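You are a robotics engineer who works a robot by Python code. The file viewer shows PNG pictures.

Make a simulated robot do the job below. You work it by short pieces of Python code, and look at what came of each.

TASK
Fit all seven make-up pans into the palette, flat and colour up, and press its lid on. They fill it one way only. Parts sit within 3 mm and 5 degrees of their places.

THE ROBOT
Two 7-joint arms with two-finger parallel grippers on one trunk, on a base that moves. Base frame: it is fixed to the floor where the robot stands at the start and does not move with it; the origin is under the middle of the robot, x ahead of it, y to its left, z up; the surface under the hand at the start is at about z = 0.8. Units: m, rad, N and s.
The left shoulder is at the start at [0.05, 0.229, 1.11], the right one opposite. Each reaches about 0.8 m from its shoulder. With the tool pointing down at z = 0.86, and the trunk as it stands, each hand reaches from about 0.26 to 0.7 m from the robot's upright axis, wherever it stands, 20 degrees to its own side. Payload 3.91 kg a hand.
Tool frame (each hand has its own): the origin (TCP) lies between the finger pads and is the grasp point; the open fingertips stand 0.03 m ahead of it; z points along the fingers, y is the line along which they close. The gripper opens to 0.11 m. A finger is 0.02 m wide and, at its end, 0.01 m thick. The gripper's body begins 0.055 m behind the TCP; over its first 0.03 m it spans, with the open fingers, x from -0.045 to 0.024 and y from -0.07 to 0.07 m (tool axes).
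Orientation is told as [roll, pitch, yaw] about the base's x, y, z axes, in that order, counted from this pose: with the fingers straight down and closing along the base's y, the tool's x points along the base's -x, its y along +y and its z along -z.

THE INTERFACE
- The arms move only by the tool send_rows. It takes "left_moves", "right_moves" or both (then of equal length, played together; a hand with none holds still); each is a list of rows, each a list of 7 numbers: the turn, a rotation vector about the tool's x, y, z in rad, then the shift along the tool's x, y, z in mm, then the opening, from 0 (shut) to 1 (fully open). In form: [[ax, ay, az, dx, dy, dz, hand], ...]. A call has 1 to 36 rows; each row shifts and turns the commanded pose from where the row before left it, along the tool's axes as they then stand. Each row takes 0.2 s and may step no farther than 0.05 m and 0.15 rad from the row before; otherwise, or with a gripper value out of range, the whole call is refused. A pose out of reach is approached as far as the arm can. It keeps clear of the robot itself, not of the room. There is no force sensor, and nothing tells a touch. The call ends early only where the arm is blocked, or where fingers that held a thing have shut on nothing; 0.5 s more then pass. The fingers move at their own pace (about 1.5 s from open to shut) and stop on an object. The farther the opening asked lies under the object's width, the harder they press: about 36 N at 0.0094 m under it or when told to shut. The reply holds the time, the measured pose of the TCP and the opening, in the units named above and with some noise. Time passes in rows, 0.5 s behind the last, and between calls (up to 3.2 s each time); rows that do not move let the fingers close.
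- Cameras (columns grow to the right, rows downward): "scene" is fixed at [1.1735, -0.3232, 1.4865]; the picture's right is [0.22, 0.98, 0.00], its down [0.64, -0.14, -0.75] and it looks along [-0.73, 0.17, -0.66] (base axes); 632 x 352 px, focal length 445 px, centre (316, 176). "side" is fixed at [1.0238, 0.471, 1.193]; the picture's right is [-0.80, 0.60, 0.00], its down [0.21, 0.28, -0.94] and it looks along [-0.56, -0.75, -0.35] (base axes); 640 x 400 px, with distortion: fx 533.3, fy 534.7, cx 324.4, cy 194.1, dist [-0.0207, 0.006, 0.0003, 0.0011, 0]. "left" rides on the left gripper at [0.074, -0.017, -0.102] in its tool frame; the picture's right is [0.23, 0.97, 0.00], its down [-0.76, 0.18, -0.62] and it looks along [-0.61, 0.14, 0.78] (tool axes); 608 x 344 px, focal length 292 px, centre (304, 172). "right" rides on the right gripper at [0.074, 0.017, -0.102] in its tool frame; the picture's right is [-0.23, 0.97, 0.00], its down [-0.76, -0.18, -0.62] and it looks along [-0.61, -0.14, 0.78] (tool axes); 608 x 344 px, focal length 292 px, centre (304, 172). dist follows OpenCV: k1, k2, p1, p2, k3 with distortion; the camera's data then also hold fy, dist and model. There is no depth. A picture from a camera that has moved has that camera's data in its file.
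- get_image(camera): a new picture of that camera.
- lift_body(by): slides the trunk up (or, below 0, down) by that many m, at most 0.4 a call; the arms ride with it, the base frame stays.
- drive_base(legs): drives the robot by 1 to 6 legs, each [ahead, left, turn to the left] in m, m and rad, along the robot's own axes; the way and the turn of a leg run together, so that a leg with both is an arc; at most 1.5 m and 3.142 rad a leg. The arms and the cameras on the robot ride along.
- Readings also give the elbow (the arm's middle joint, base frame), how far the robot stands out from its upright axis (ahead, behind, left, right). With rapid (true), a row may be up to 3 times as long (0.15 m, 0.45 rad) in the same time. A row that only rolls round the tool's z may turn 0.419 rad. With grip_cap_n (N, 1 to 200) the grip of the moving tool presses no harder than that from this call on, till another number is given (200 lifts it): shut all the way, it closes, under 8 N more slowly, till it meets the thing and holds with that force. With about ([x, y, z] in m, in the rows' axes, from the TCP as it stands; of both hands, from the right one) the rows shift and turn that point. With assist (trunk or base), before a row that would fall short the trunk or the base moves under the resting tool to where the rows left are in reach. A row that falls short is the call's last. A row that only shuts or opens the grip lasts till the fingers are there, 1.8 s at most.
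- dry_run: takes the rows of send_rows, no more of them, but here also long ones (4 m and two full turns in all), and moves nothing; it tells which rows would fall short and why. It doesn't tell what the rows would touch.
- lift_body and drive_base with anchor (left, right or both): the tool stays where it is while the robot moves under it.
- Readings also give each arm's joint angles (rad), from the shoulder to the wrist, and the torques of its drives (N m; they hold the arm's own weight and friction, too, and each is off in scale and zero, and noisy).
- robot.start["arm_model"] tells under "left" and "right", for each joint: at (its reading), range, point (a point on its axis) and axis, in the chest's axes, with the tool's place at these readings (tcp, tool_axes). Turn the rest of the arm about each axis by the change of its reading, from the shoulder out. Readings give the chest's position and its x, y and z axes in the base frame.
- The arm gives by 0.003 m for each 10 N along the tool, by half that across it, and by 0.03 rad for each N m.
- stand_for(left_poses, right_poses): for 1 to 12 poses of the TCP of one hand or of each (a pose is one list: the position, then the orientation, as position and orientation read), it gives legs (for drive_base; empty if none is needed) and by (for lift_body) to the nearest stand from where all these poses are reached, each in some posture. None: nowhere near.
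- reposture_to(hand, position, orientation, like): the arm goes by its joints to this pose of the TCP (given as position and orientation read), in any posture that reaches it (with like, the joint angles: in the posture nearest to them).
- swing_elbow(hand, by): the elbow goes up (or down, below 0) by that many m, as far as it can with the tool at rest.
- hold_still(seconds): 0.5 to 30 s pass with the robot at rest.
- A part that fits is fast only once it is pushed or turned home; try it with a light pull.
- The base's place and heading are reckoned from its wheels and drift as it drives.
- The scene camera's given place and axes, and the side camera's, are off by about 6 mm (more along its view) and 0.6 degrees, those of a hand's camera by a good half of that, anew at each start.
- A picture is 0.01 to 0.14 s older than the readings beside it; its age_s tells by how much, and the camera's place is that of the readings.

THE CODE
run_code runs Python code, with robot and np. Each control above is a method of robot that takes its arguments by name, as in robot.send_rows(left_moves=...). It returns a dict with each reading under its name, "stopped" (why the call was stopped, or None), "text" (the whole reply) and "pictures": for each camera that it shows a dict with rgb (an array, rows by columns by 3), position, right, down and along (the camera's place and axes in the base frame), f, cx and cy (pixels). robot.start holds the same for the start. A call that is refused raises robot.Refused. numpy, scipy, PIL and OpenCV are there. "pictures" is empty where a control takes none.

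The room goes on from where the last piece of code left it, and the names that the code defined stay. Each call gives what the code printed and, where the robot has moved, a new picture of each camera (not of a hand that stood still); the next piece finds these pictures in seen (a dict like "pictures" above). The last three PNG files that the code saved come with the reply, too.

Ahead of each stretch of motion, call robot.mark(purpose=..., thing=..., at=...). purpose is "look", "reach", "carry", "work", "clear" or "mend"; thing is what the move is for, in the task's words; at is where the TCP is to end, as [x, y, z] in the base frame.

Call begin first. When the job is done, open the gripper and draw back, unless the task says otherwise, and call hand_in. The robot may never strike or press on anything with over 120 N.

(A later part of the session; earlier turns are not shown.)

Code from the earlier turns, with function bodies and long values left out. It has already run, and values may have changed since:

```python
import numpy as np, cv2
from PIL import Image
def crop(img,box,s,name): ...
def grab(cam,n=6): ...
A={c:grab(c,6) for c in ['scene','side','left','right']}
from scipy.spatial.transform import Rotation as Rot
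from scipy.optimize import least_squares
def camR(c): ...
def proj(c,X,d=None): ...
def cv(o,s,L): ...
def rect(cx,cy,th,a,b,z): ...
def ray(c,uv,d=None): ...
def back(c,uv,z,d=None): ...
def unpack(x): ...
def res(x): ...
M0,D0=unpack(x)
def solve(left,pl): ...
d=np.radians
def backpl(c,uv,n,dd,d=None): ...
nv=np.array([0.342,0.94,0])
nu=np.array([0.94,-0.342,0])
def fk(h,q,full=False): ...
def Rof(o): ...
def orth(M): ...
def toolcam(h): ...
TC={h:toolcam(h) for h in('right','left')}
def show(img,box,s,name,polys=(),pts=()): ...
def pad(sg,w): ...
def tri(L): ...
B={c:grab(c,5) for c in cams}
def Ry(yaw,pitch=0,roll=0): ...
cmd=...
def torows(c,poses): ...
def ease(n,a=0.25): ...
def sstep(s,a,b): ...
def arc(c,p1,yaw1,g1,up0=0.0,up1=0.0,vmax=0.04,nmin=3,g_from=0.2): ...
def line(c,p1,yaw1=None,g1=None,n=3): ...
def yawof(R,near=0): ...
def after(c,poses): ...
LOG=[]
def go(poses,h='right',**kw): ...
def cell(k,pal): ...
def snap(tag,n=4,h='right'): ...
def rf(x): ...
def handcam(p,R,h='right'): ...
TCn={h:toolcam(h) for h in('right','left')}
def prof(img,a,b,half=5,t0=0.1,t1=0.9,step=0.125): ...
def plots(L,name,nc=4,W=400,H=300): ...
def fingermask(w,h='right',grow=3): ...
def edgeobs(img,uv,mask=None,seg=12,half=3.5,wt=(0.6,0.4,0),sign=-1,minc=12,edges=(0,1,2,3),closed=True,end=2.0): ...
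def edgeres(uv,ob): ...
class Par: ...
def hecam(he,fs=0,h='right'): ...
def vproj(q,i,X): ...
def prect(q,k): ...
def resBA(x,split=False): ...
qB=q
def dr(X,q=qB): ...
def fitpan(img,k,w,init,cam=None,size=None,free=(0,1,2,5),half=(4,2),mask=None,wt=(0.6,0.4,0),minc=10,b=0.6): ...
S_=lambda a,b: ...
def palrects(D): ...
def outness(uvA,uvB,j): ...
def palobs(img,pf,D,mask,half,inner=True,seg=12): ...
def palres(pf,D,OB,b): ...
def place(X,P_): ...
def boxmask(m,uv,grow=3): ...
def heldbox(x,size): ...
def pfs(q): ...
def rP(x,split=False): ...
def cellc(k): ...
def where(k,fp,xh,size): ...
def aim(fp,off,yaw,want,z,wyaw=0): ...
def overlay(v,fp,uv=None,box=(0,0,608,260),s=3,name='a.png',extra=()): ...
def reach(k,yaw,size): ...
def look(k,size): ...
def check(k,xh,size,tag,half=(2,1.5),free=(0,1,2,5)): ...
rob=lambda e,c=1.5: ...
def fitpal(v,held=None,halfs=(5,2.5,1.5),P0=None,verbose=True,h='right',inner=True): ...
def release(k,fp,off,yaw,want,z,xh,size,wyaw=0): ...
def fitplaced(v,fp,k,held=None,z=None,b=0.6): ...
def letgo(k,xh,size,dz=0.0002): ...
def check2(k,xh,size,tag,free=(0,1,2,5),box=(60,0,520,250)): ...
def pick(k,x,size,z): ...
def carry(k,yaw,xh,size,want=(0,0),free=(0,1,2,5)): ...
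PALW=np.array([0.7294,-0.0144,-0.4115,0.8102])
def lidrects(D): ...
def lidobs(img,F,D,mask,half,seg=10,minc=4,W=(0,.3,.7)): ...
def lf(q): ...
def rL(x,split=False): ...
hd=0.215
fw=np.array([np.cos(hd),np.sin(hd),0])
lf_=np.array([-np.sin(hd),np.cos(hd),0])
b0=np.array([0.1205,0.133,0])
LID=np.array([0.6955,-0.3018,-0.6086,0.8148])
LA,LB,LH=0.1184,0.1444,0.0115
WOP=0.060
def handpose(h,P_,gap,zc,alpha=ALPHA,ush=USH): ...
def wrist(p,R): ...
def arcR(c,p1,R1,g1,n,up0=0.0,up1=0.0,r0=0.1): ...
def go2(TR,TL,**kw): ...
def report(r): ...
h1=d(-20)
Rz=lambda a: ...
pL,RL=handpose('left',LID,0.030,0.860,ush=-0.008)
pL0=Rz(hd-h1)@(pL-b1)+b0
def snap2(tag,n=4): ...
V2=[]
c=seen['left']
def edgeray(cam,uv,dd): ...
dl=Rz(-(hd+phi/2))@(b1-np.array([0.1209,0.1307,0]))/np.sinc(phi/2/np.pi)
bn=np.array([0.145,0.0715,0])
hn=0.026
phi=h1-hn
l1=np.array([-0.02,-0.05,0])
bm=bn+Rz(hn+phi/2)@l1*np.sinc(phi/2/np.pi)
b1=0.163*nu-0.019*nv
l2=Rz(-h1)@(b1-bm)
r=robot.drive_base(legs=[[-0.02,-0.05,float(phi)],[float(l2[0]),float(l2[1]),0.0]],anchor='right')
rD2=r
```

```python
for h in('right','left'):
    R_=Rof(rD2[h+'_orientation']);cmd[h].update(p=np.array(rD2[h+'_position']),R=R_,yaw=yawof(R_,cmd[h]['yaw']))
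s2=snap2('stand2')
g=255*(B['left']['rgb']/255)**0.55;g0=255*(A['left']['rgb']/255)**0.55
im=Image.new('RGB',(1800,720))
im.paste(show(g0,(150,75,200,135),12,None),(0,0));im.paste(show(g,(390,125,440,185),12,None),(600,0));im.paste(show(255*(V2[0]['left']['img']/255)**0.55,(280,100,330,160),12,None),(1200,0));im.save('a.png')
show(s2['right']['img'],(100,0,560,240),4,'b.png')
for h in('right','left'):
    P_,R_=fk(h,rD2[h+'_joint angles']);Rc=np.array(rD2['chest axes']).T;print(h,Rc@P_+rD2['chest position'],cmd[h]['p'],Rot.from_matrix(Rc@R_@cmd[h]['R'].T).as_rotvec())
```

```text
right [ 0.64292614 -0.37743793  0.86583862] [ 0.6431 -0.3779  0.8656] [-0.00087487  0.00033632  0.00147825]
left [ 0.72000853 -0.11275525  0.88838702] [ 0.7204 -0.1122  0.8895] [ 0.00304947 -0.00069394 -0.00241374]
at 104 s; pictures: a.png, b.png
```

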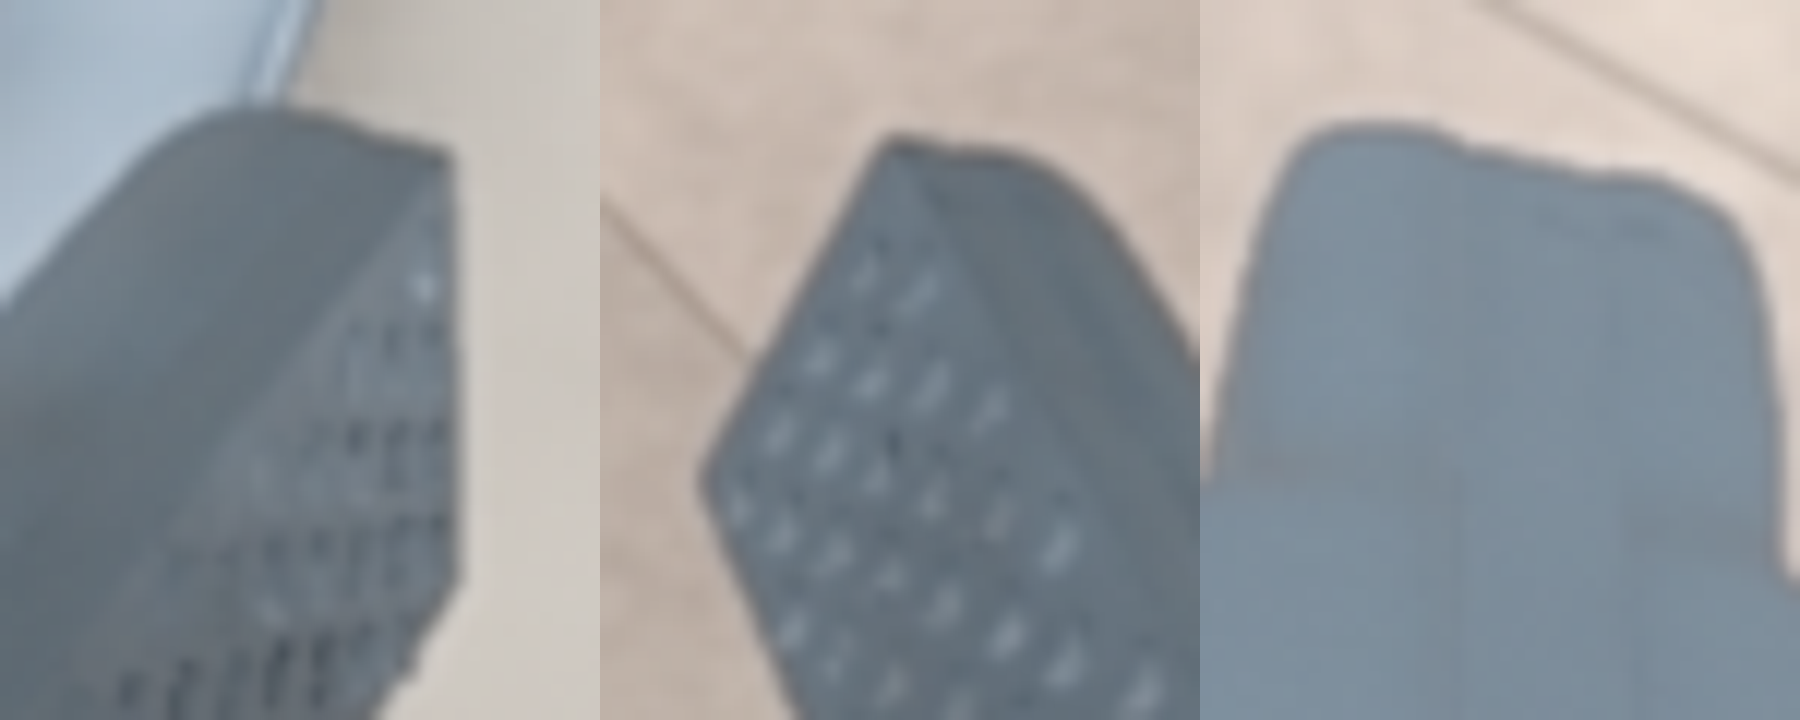

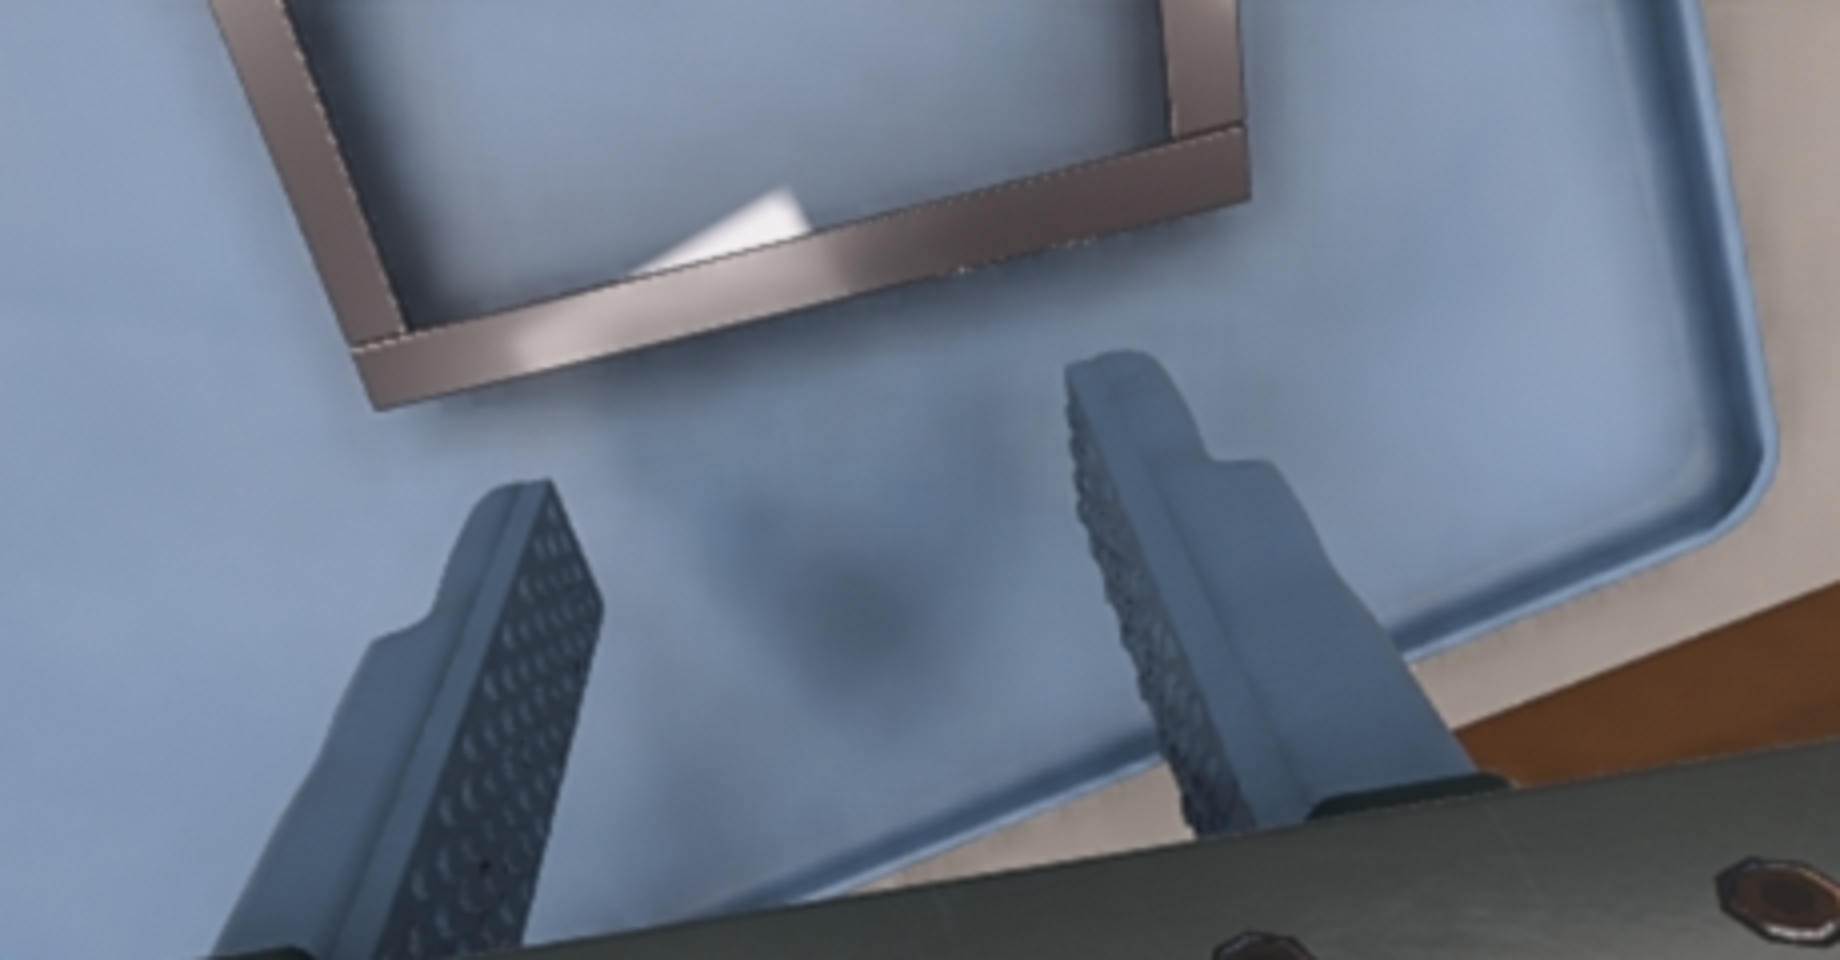

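```python
FL=[(0.1102,-1,1,(187.9,87.3)),(0.1102,-1,-1,(188.7,124.2)),(0.1102,1,1,(413.9,135.8)),(0.1102,1,-1,(398.0,165.2)),(0,0,1,(307.5,113.3))]
rf=lambda x:np.r_[((proj(hecam(x,0,'left'),[[sx*qB['fing'][0],sy*(w/2+qB['fing'][1]),0.03] for w,sy,sx,_ in FL])-[o[3] for o in FL])/0.25).ravel(),(x[3:]-qB['left'][3:])/0.004]
S=least_squares(rf,[0.07,-0.016,-0.097,0,0,0],x_scale=0.001);heL=S.x;print((heL*1000).round(2),S.fun.round(1));TC['left']=hecam(heL,0,'left')
def cam_of(s,h): return handcam(s[h]['cmd']['p'],Rof(s['read'][h+'_orientation']),h)
def fitlid(s,h,P0,zfix=None,wt=(-1,0,1),minc=2,b=0.0,halfs=(8,3,2),dims=None):
    c=cam_of(s,h);x=np.array(P0,float);m=fingermask(s['read'][h+'_gripper_width'],h);dims=(LA,LB) if dims is None else dims
    P_=lambda x:proj(c,rect(x[0],x[1],x[2],*dims,x[3]))
    for hf in halfs:
        ob=edgeobs(s[h]['img'],P_(x),m,half=hf,wt=wt,sign=1,minc=minc,seg=10,end=3)
        S=least_squares(lambda x:np.r_[rob((edgeres(P_(x),ob)-b)/0.3),(x[3]-P0[3])/(0.003 if zfix is None else zfix)],x,x_scale=0.001);x=S.x
    print('lid',s['tag'],h,(x*1000).round(2),np.bincount([o[0] for o in ob],minlength=4),np.sqrt(np.mean(S.fun**2)).round(2));return x,P_(x)
L0,_=fitlid(V2[0],'right',LID);L1,uv=fitlid(s2,'right',LID+[0.002,0.002,0,0])
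L0,_=fitlid(V2[0],'right',LID,zfix=0.00002);L1,uv=fitlid(s2,'right',np.r_[L1[:3],LID[3]],zfix=0.00002)
show(s2['right']['img'],(100,0,560,240),4,'a.png',[(uv,'red')])
fp=fitpal(s2['left'],None,halfs=(9,4,2.5,1.5),h='left',inner=False,P0=PALW+[0.002,0.002,0,0])
overlay(s2['left'],fp,None,(220,90,460,260),6,'b.png')
```

```text
[ 72.79 -16.82 -98.13  -1.65  -3.34   1.54] [ 0.7  1.3 -0.9 -1.   0.2  0.5  0.1 -0.3 -0.2 -0.6 -0.2 -0.2  0. ]
lid pre right [ 694.89 -301.28 -603.03  814.96] [10  0  4 22] 0.28
lid stand2 right [ 697.41 -297.6  -600.81  814.71] [10  0  4 22] 0.34
lid pre right [ 694.84 -301.27 -602.8   814.8 ] [10  0  4 22] 0.35
lid stand2 right [ 697.44 -297.6  -600.97  814.8 ] [10  0  4 22] 0.36
palette [ 732.17   -5.32  810.71   -0.11    0.31 -405.46] +- [0.14 0.29 0.3  1.19 1.19 3.65] [('lt', 0, 10, 0.0), ('lt', 2, 1, 0.3), ('lb', 3, 6, -0.0)]
at 104 s; pictures: a.png, b.png
```

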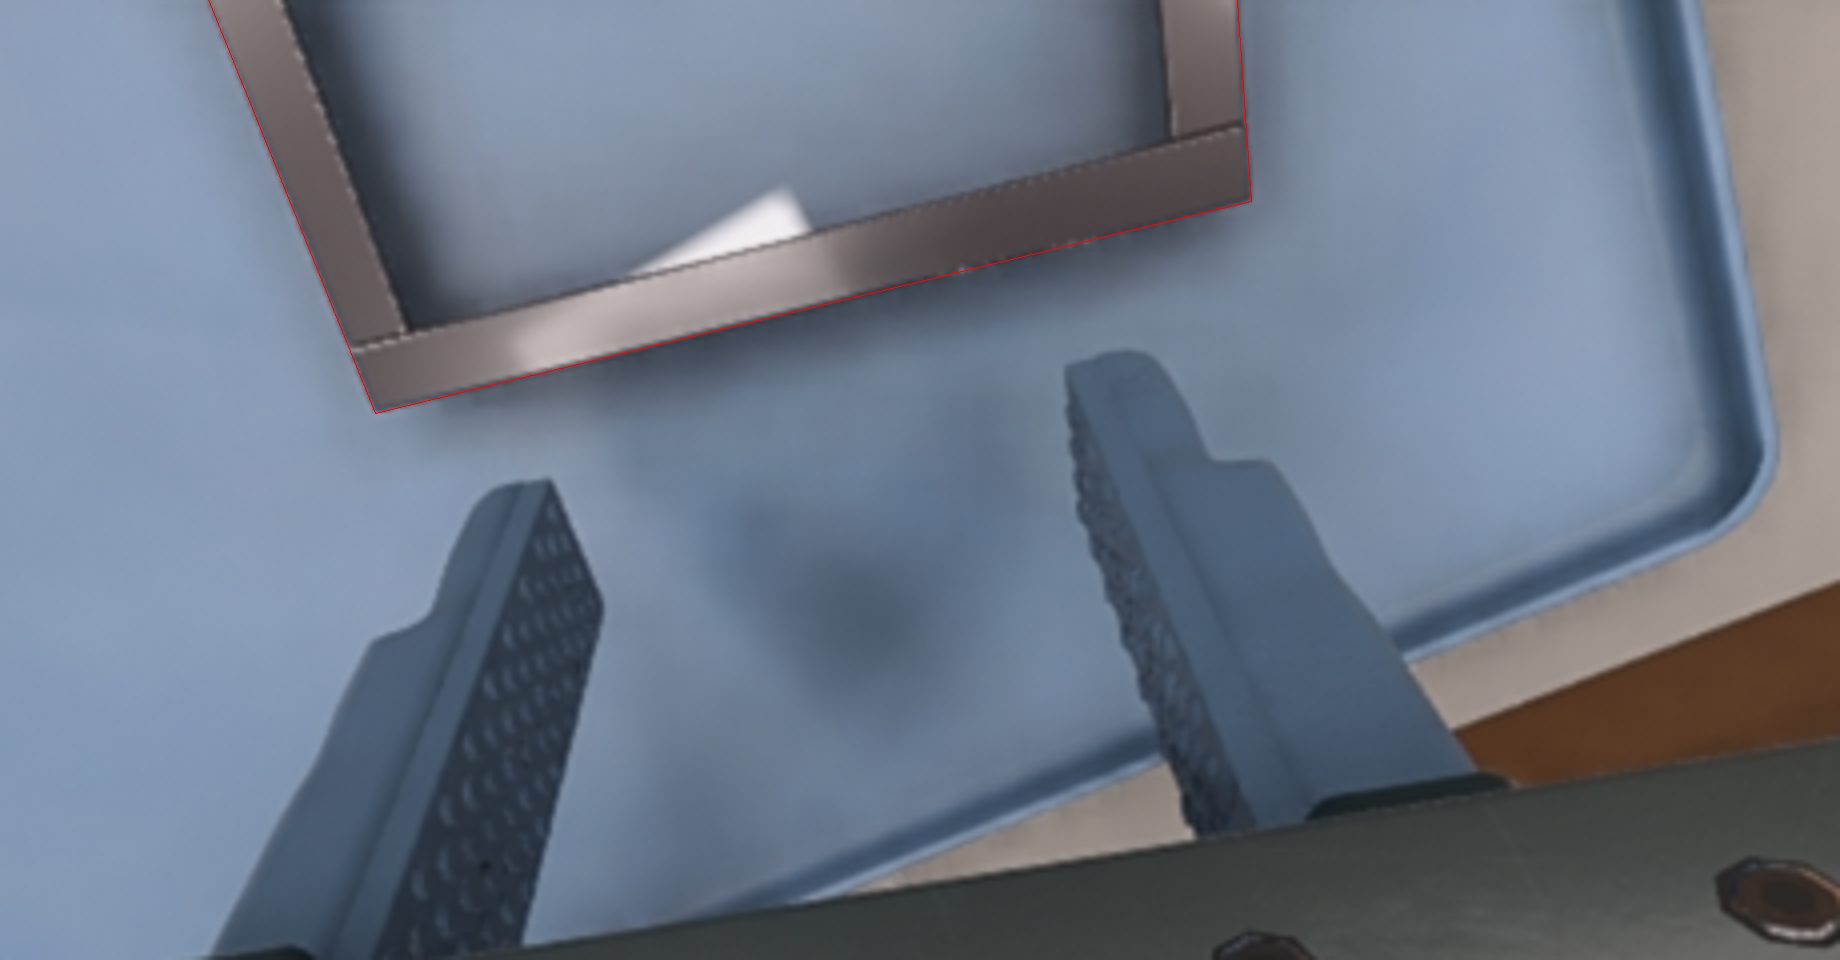

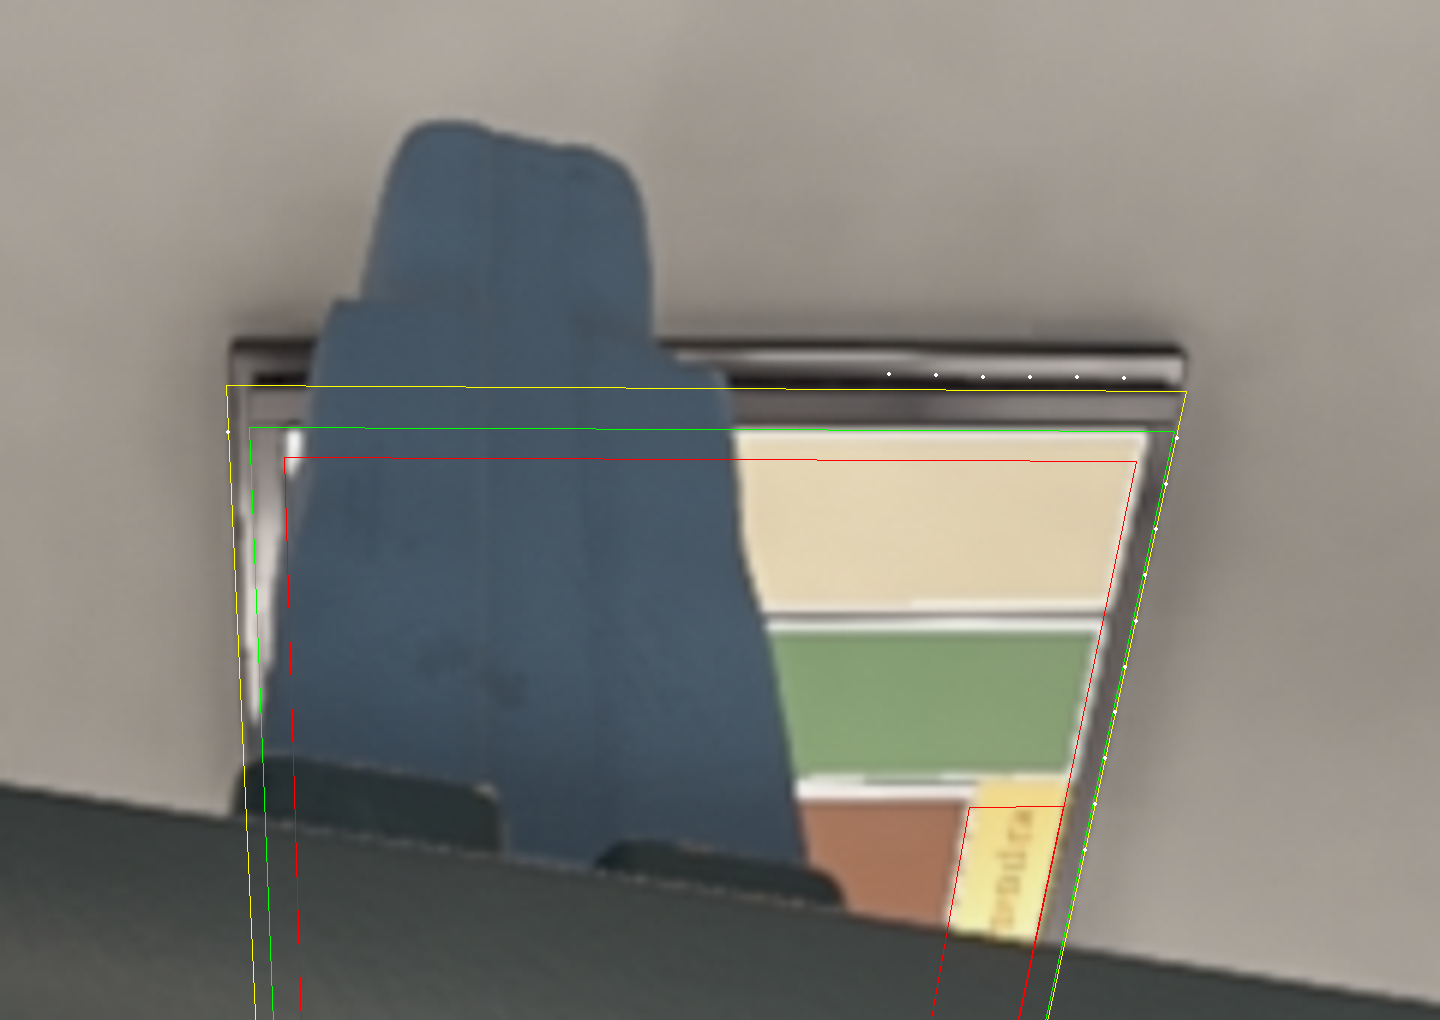

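```python
fp=fitpal(s2['left'],None,halfs=(3,2,1.5),h='left',inner=False,P0=np.array([0.7308,-0.0095,-0.409,0.8102]))
PAL2=np.array([0.7312,-0.0103,-0.4095,0.8102]);LID2=np.array([0.6975,-0.2977,-0.604,0.8148])
GR={'right':dict(alpha=d(15),beta=0,ush=-0.014,dz=-0.0050),'left':dict(alpha=d(5),beta=d(26),ush=0.002,dz=-0.0045)}
def hp(h,P_,gap,up=0.0):
    """hand pose for a lid at P_ (x,y,yaw,top z); gap between the fingertips' inner edge and the lid's end"""
    g=GR[h];s=-1 if h=='right' else 1
    u=np.array([np.cos(P_[2]),np.sin(P_[2]),0]);vv=np.array([-np.sin(P_[2]),np.cos(P_[2]),0]);Z=np.array([0,0,1.]);inn=-s*vv
    dn=-Z*np.cos(g['beta'])+u*np.sin(g['beta'])
    tz=dn*np.cos(g['alpha'])+inn*np.sin(g['alpha']);tx=inn*np.cos(g['alpha'])-dn*np.sin(g['alpha']);R=np.stack([tx,np.cross(tz,tx),tz],1)
    e=np.array([P_[0],P_[1],P_[3]+g['dz']+up])+s*vv*(LB/2+gap)+u*g['ush']
    return e-R@np.array([0.010,0,0.031]),R,(WOP/0.11 if h=='right' else 0.0)
def tipcorners(h,p,R):
    w=WOP/2+0.010 if h=='right' else 0.010
    return np.array([[sx*0.010,sy*w,0.031] for sx in(1,-1) for sy in(1,-1)])@R.T+p
Rc=np.array(rD2['chest axes']).T;SH={h:np.array(rD2['chest position'])+Rc@[0.05,s*0.229,0] for h,s in(('right',-1),('left',1))}
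PT=PAL2+[0,0,0,0.006]
cp={}
for h in GR:
    p,R,_=hp(h,LID2,0);print(h,tipcorners(h,p,R).round(4).tolist());cp[h]=p+R@TCn[h]['position']
    print([round(float(np.linalg.norm(wrist(*hp(h,P_,0,up)[:2])-SH[h])),3) for P_ in(LID2,PT) for up in(0,0.03)])
print('cams',np.linalg.norm(cp['left']-cp['right']))
def seq(h):
    L=[hp(h,LID2,0.004,0.02),hp(h,LID2,0.003),hp(h,LID2,-0.002),hp(h,LID2,-0.002,0.03)]
    L+=[hp(h,LID2+(PT-LID2)*s,-0.002,0.03) for s in(0.25,0.5,0.75,1)]+[hp(h,PT,-0.002),hp(h,PT,0.01)]
    return L
print(robot.dry_run(right_moves=torows(cmd['right'],seq('right')),left_moves=torows(cmd['left'],seq('left')))['text'])
# tray rim beside the lid's left end, in the lid's frame
def tolid(X,P_): return (X-[P_[0],P_[1],P_[3]])@Rz(P_[2])
print((tolid(back(A['scene'],cv((150,165),6,[(1035,700),(1008,900),(1055,700),(1025,900)]),0.811,qB['scene']),LID+[0.0008,0.0008,0,0])*1000).round(1))
show(B['right']['rgb'],(190,110,290,220),10,'a.png')
```

```text
palette [ 730.35   -9.9   810.82   -0.05    0.37 -407.11] +- [0.14 0.25 0.25 1.19 1.19 3.34] [('lt', 0, 10, 0.1), ('lt', 2, 2, 0.2), ('lb', 3, 8, 0.0)]
right [[0.6779, -0.3719, 0.8098], [0.612, -0.3265, 0.8098], [0.6669, -0.3878, 0.8046], [0.6011, -0.3424, 0.8046]]
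[0.552, 0.548, 0.585, 0.581]
left [[0.7328, -0.2343, 0.8059], [0.7475, -0.2445, 0.8147], [0.7447, -0.2183, 0.8043], [0.7595, -0.2286, 0.8131]]
[0.575, 0.571, 0.459, 0.453]
cams 0.08069341422870807
every row is in reach
[[-51.5  88.5  -3.8]
 [ 14.2 105.9  -3.8]
 [-53.8  94.1  -3.8]
 [ 12.4 110.4  -3.8]]
at 104 s; pictures: scene, side, a.png
```

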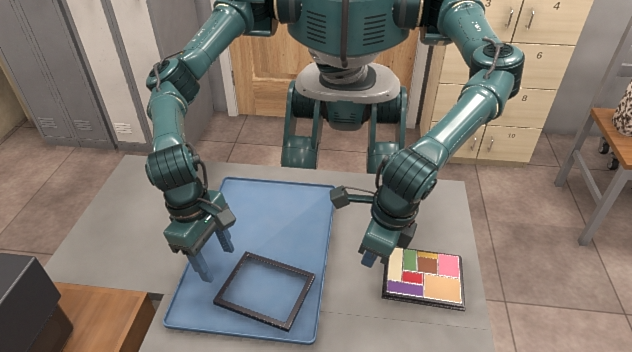

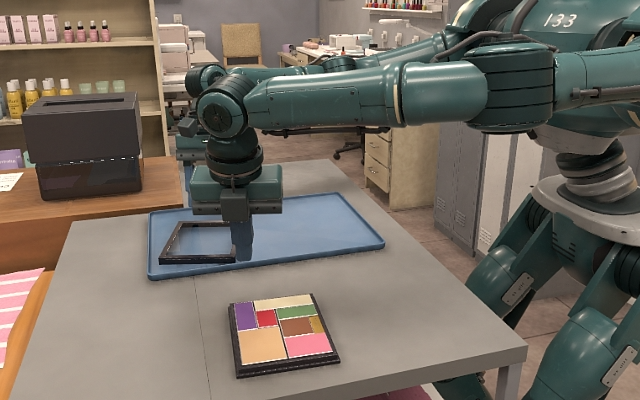

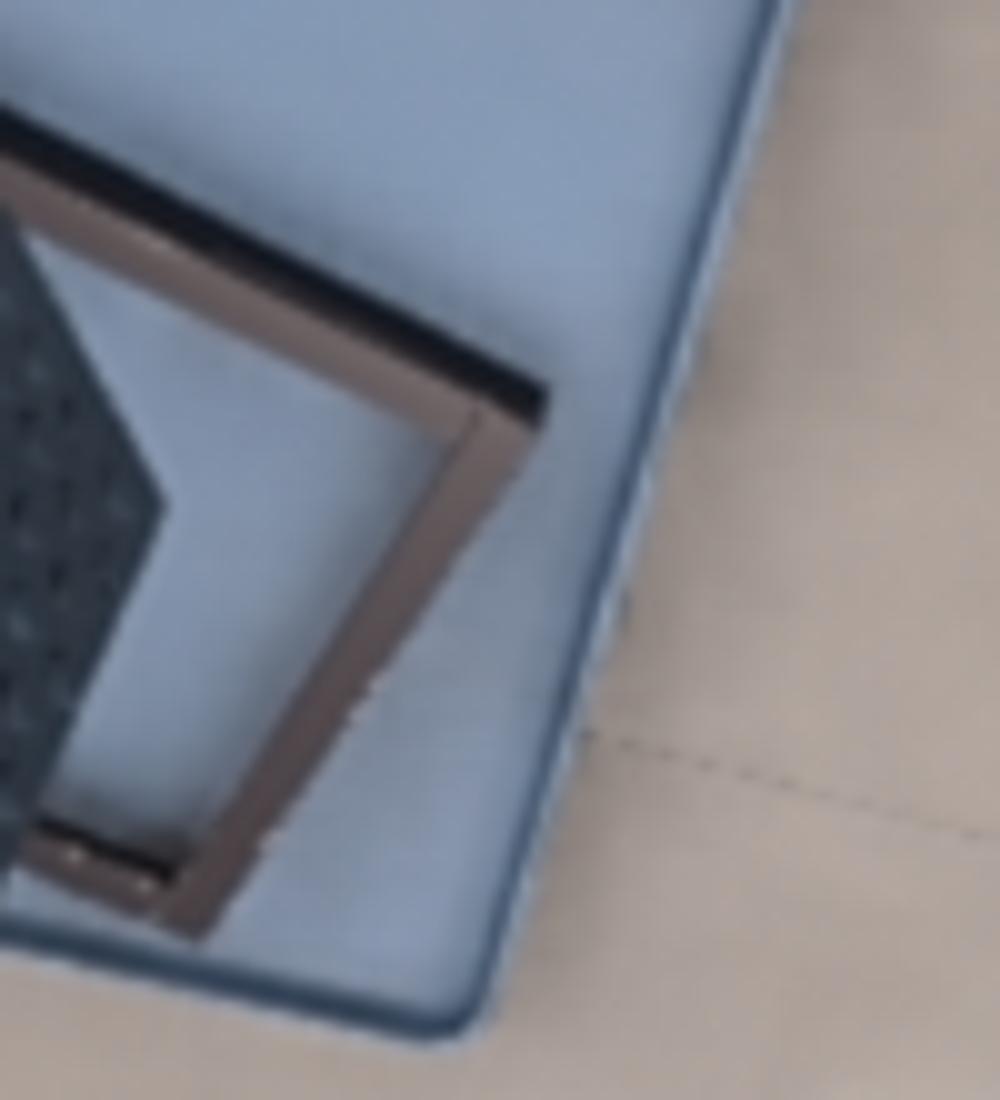

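```python
GR['left']['ush']=0.004
robot.mark(purpose="reach",thing="lid",at=[float(a) for a in hp('left',LID2,0)[0]])
TT={h:arcR(cmd[h],*hp(h,LID2,0.003,0.015),9,0,0.012) for h in GR}
r=go2(TT['right'],TT['left'])
s2=snap2('lid_hover')
LF={}
for h,nm in(('right','a.png'),('left','b.png')):
    LF[h],uv=fitlid(s2,h,LID2)
    p,R,_=hp(h,LF[h],0.002)
    show(s2[h]['img'],(100,0,540,240),4,nm,[(uv,'red'),(proj(cam_of(s2,h),tipcorners(h,p,R)[[0,1,3,2]]),'yellow')])
```

```text
t 106.7 stopped None chest [0.1221, 0.0067, 1.1105] [0.119, 0.0066, -0.342]
right cmd [ 0.6332 -0.3662  0.8522] err mm [0.6 0.9 0.3] rot mrad [-3.4  7.  -0.2] w 0.0601 
   q [1.189, 0.447, -1.049, 1.038, -1.854, 1.508, -0.829] tau [16.76, 0.47, 5.45, 2.52, 0.14, -0.11, 0.01]
left cmd [ 0.7399 -0.2202  0.8523] err mm [ 0.4 -0.7 -1.1] rot mrad [ 2.3  2.4 -2.7] w 0.0 
   q [1.522, 0.033, -1.852, 0.819, -1.587, 0.901, -1.002] tau [12.43, -1.21, 5.74, -1.13, -0.21, -0.79, -0.17]
lid lid_hover right [ 697.19 -297.78 -600.45  814.45] [11  0  5 24] 0.32
lid lid_hover left [ 697.46 -296.86 -603.66  816.02] [16 22  6  0] 0.33
at 107 s; pictures: scene, right, left, side, a.png, b.png
```

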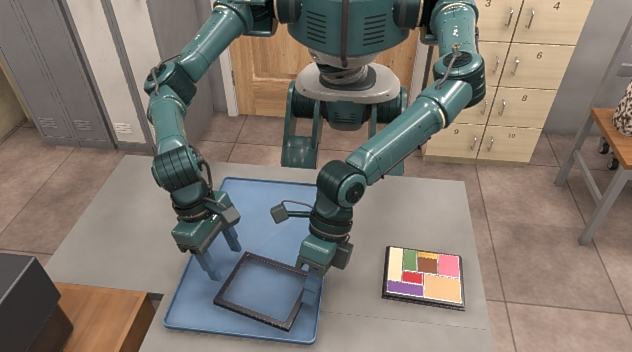

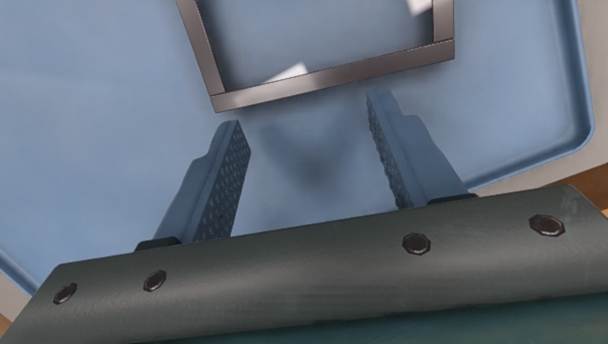

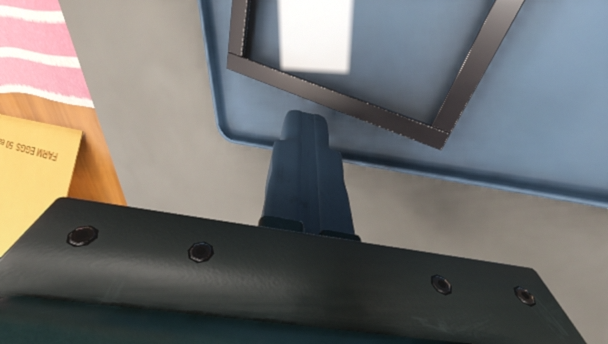

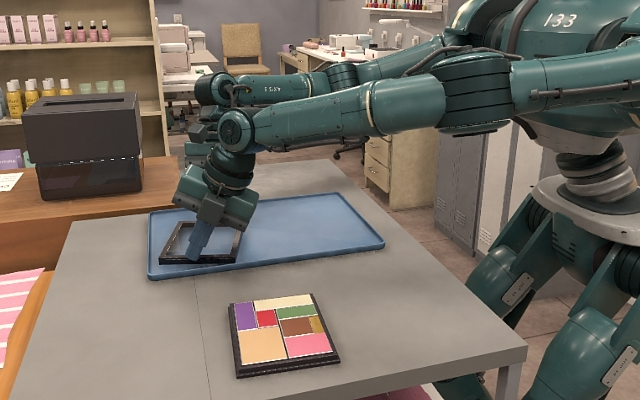

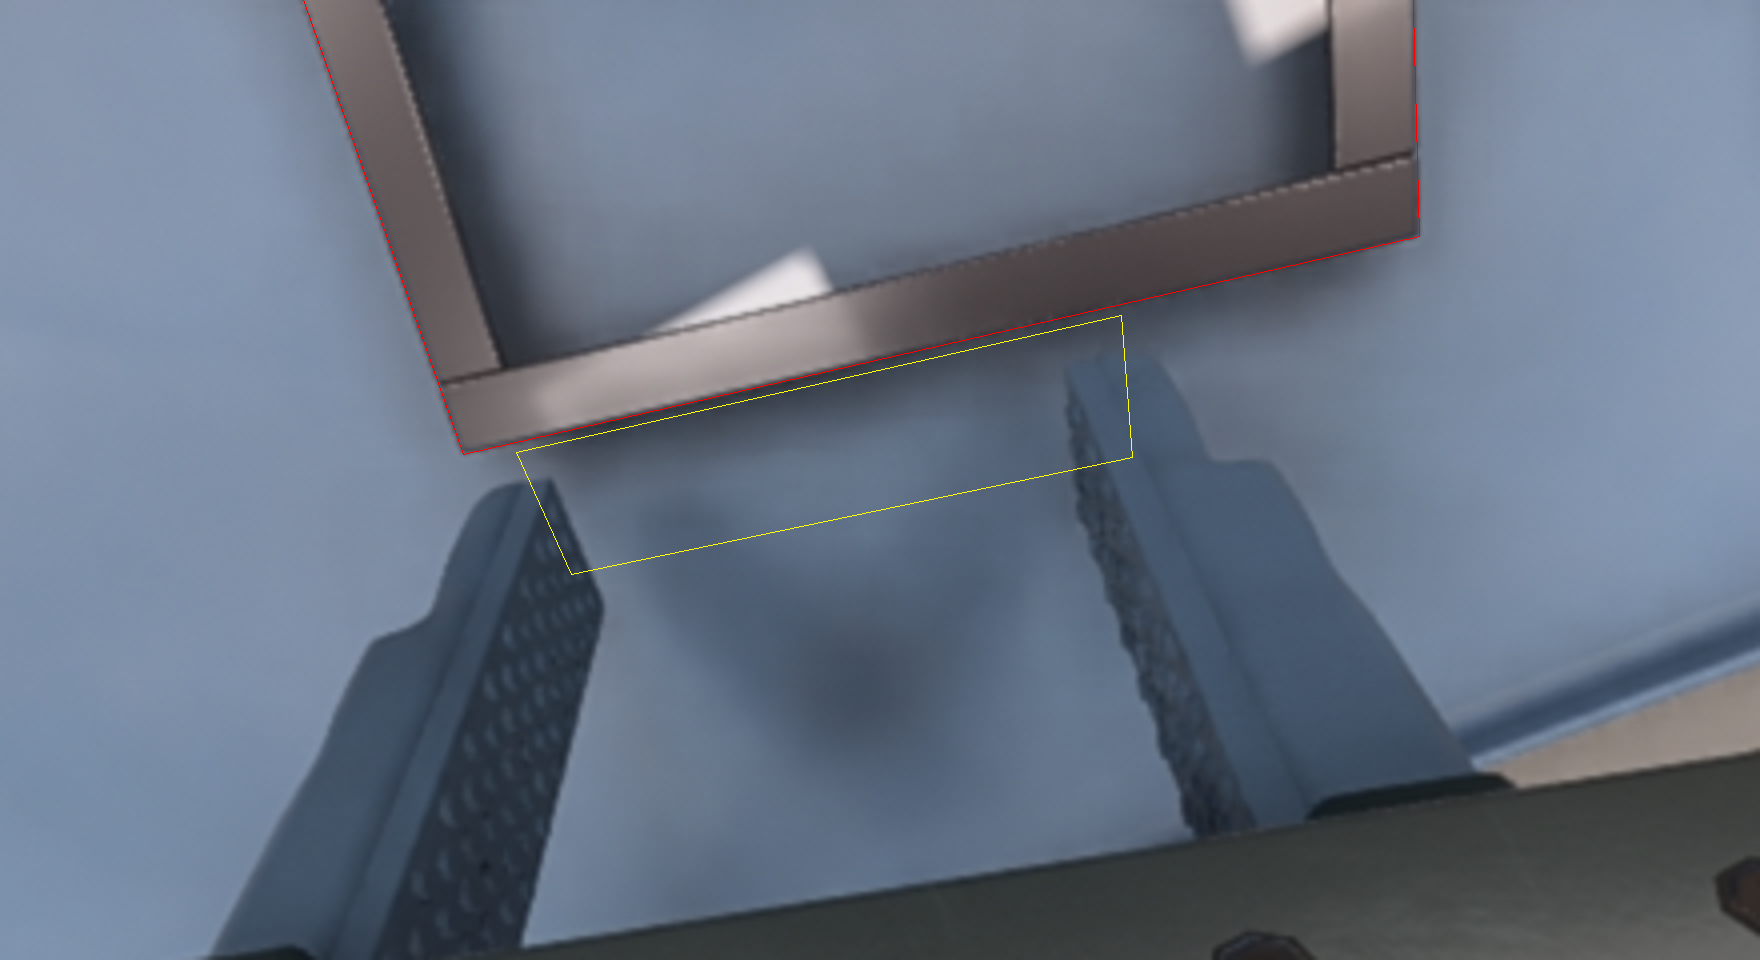

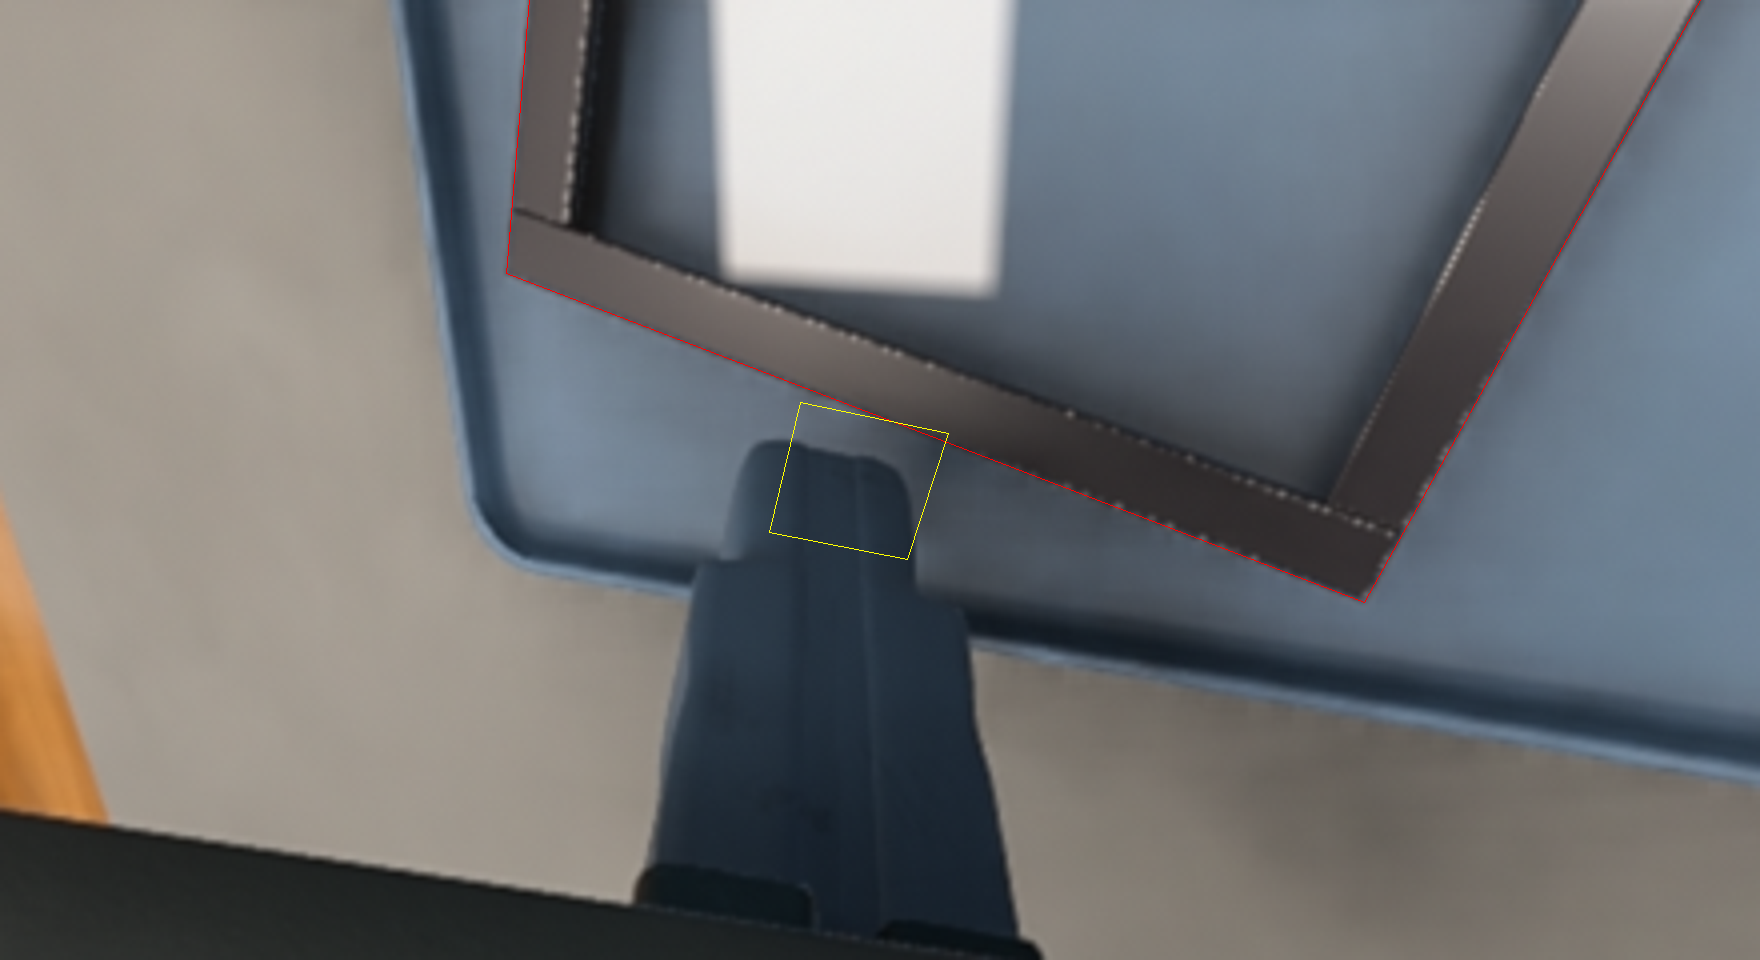

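```python
LF['left'][3]=0.8157;LF['right'][3]=0.8146
SQ=-0.0022
TT={h:[hp(h,LF[h],g,u) for g,u in((0.0028,0.012),(0.0025,0.006),(0.0022,0.0015),(0.0015,0),(0.0002,0),(-0.0012,0),(SQ,0))] for h in GR}
r0=r
r=go2(TT['right'],TT['left'])
def force(r,r0,h):
    P_,R_,pts,ax=fk(h,r[h+'_joint angles'],True);tipp=P_+R_[:,2]*0.03
    J=np.cross(ax,tipp-pts);dt=np.array(r[h+'_joint torques'])-r0[h+'_joint torques'];w=1/np.array([.6,.6,.3,.3,.08,.08,.03])
    return np.array(r['chest axes']).T@np.linalg.lstsq(J*w[:,None],dt*w,rcond=None)[0]
s2=snap2('lid_grip');LG={}
for h,nm in(('right','a.png'),('left','b.png')):
    print('F on lid (u,v,z)',(force(r,r0,h)@Rz(LID2[2])).round(1))
    LG[h],uv=fitlid(s2,h,LF[h],halfs=(6,3,2))
    print((tolid(tipcorners(h,cmd[h]['p'],Rof(r[h+'_orientation'])),LG[h])*1000).round(1).tolist())
    show(255*(s2[h]['img']/255)**0.75,(140,0,540,200),4,nm,[(uv,'red')])
show(s2['side'],(140,180,280,290),9,'c.png')
```

```text
t 108.7 stopped None chest [0.1221, 0.0067, 1.1105] [0.119, 0.0066, -0.342]
right cmd [ 0.6361 -0.3622  0.837 ] err mm [-0.6 -0.7  0.6] rot mrad [-5.9  1.7 -2.3] w 0.0601 
   q [1.173, 0.431, -1.059, 1.016, -1.864, 1.477, -0.843] tau [16.66, -1.43, 5.91, 3.75, 0.79, -0.68, -0.1]
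left cmd [ 0.7369 -0.2236  0.8382] err mm [ 0.5  0.8 -1. ] rot mrad [ 6.9  0.2 -0.1] w 0.0 
   q [1.497, 0.019, -1.862, 0.801, -1.602, 0.881, -0.993] tau [12.27, -3.72, 6.22, -0.34, 0.61, -1.29, -0.05]
F on lid (u,v,z) [-0.1  4.   0. ]
lid lid_grip right [ 697.94 -296.22 -603.37  814.05] [13  0  6 17] 0.26
[[26.6, -71.9, -4.5], [-53.4, -71.9, -4.6], [26.6, -91.2, -9.5], [-53.4, -91.3, -9.7]]
F on lid (u,v,z) [ 0.1 -4.2 -0.6]
lid lid_grip left [ 696.73 -298.83 -606.8   816.38] [18 17  6  0] 0.33
[[-5.9, 72.2, -9.7], [12.2, 72.2, -1.0], [-5.2, 92.1, -11.1], [12.9, 92.1, -2.4]]
at 109 s; pictures: scene, right, left, side, a.png, b.png, c.png
```

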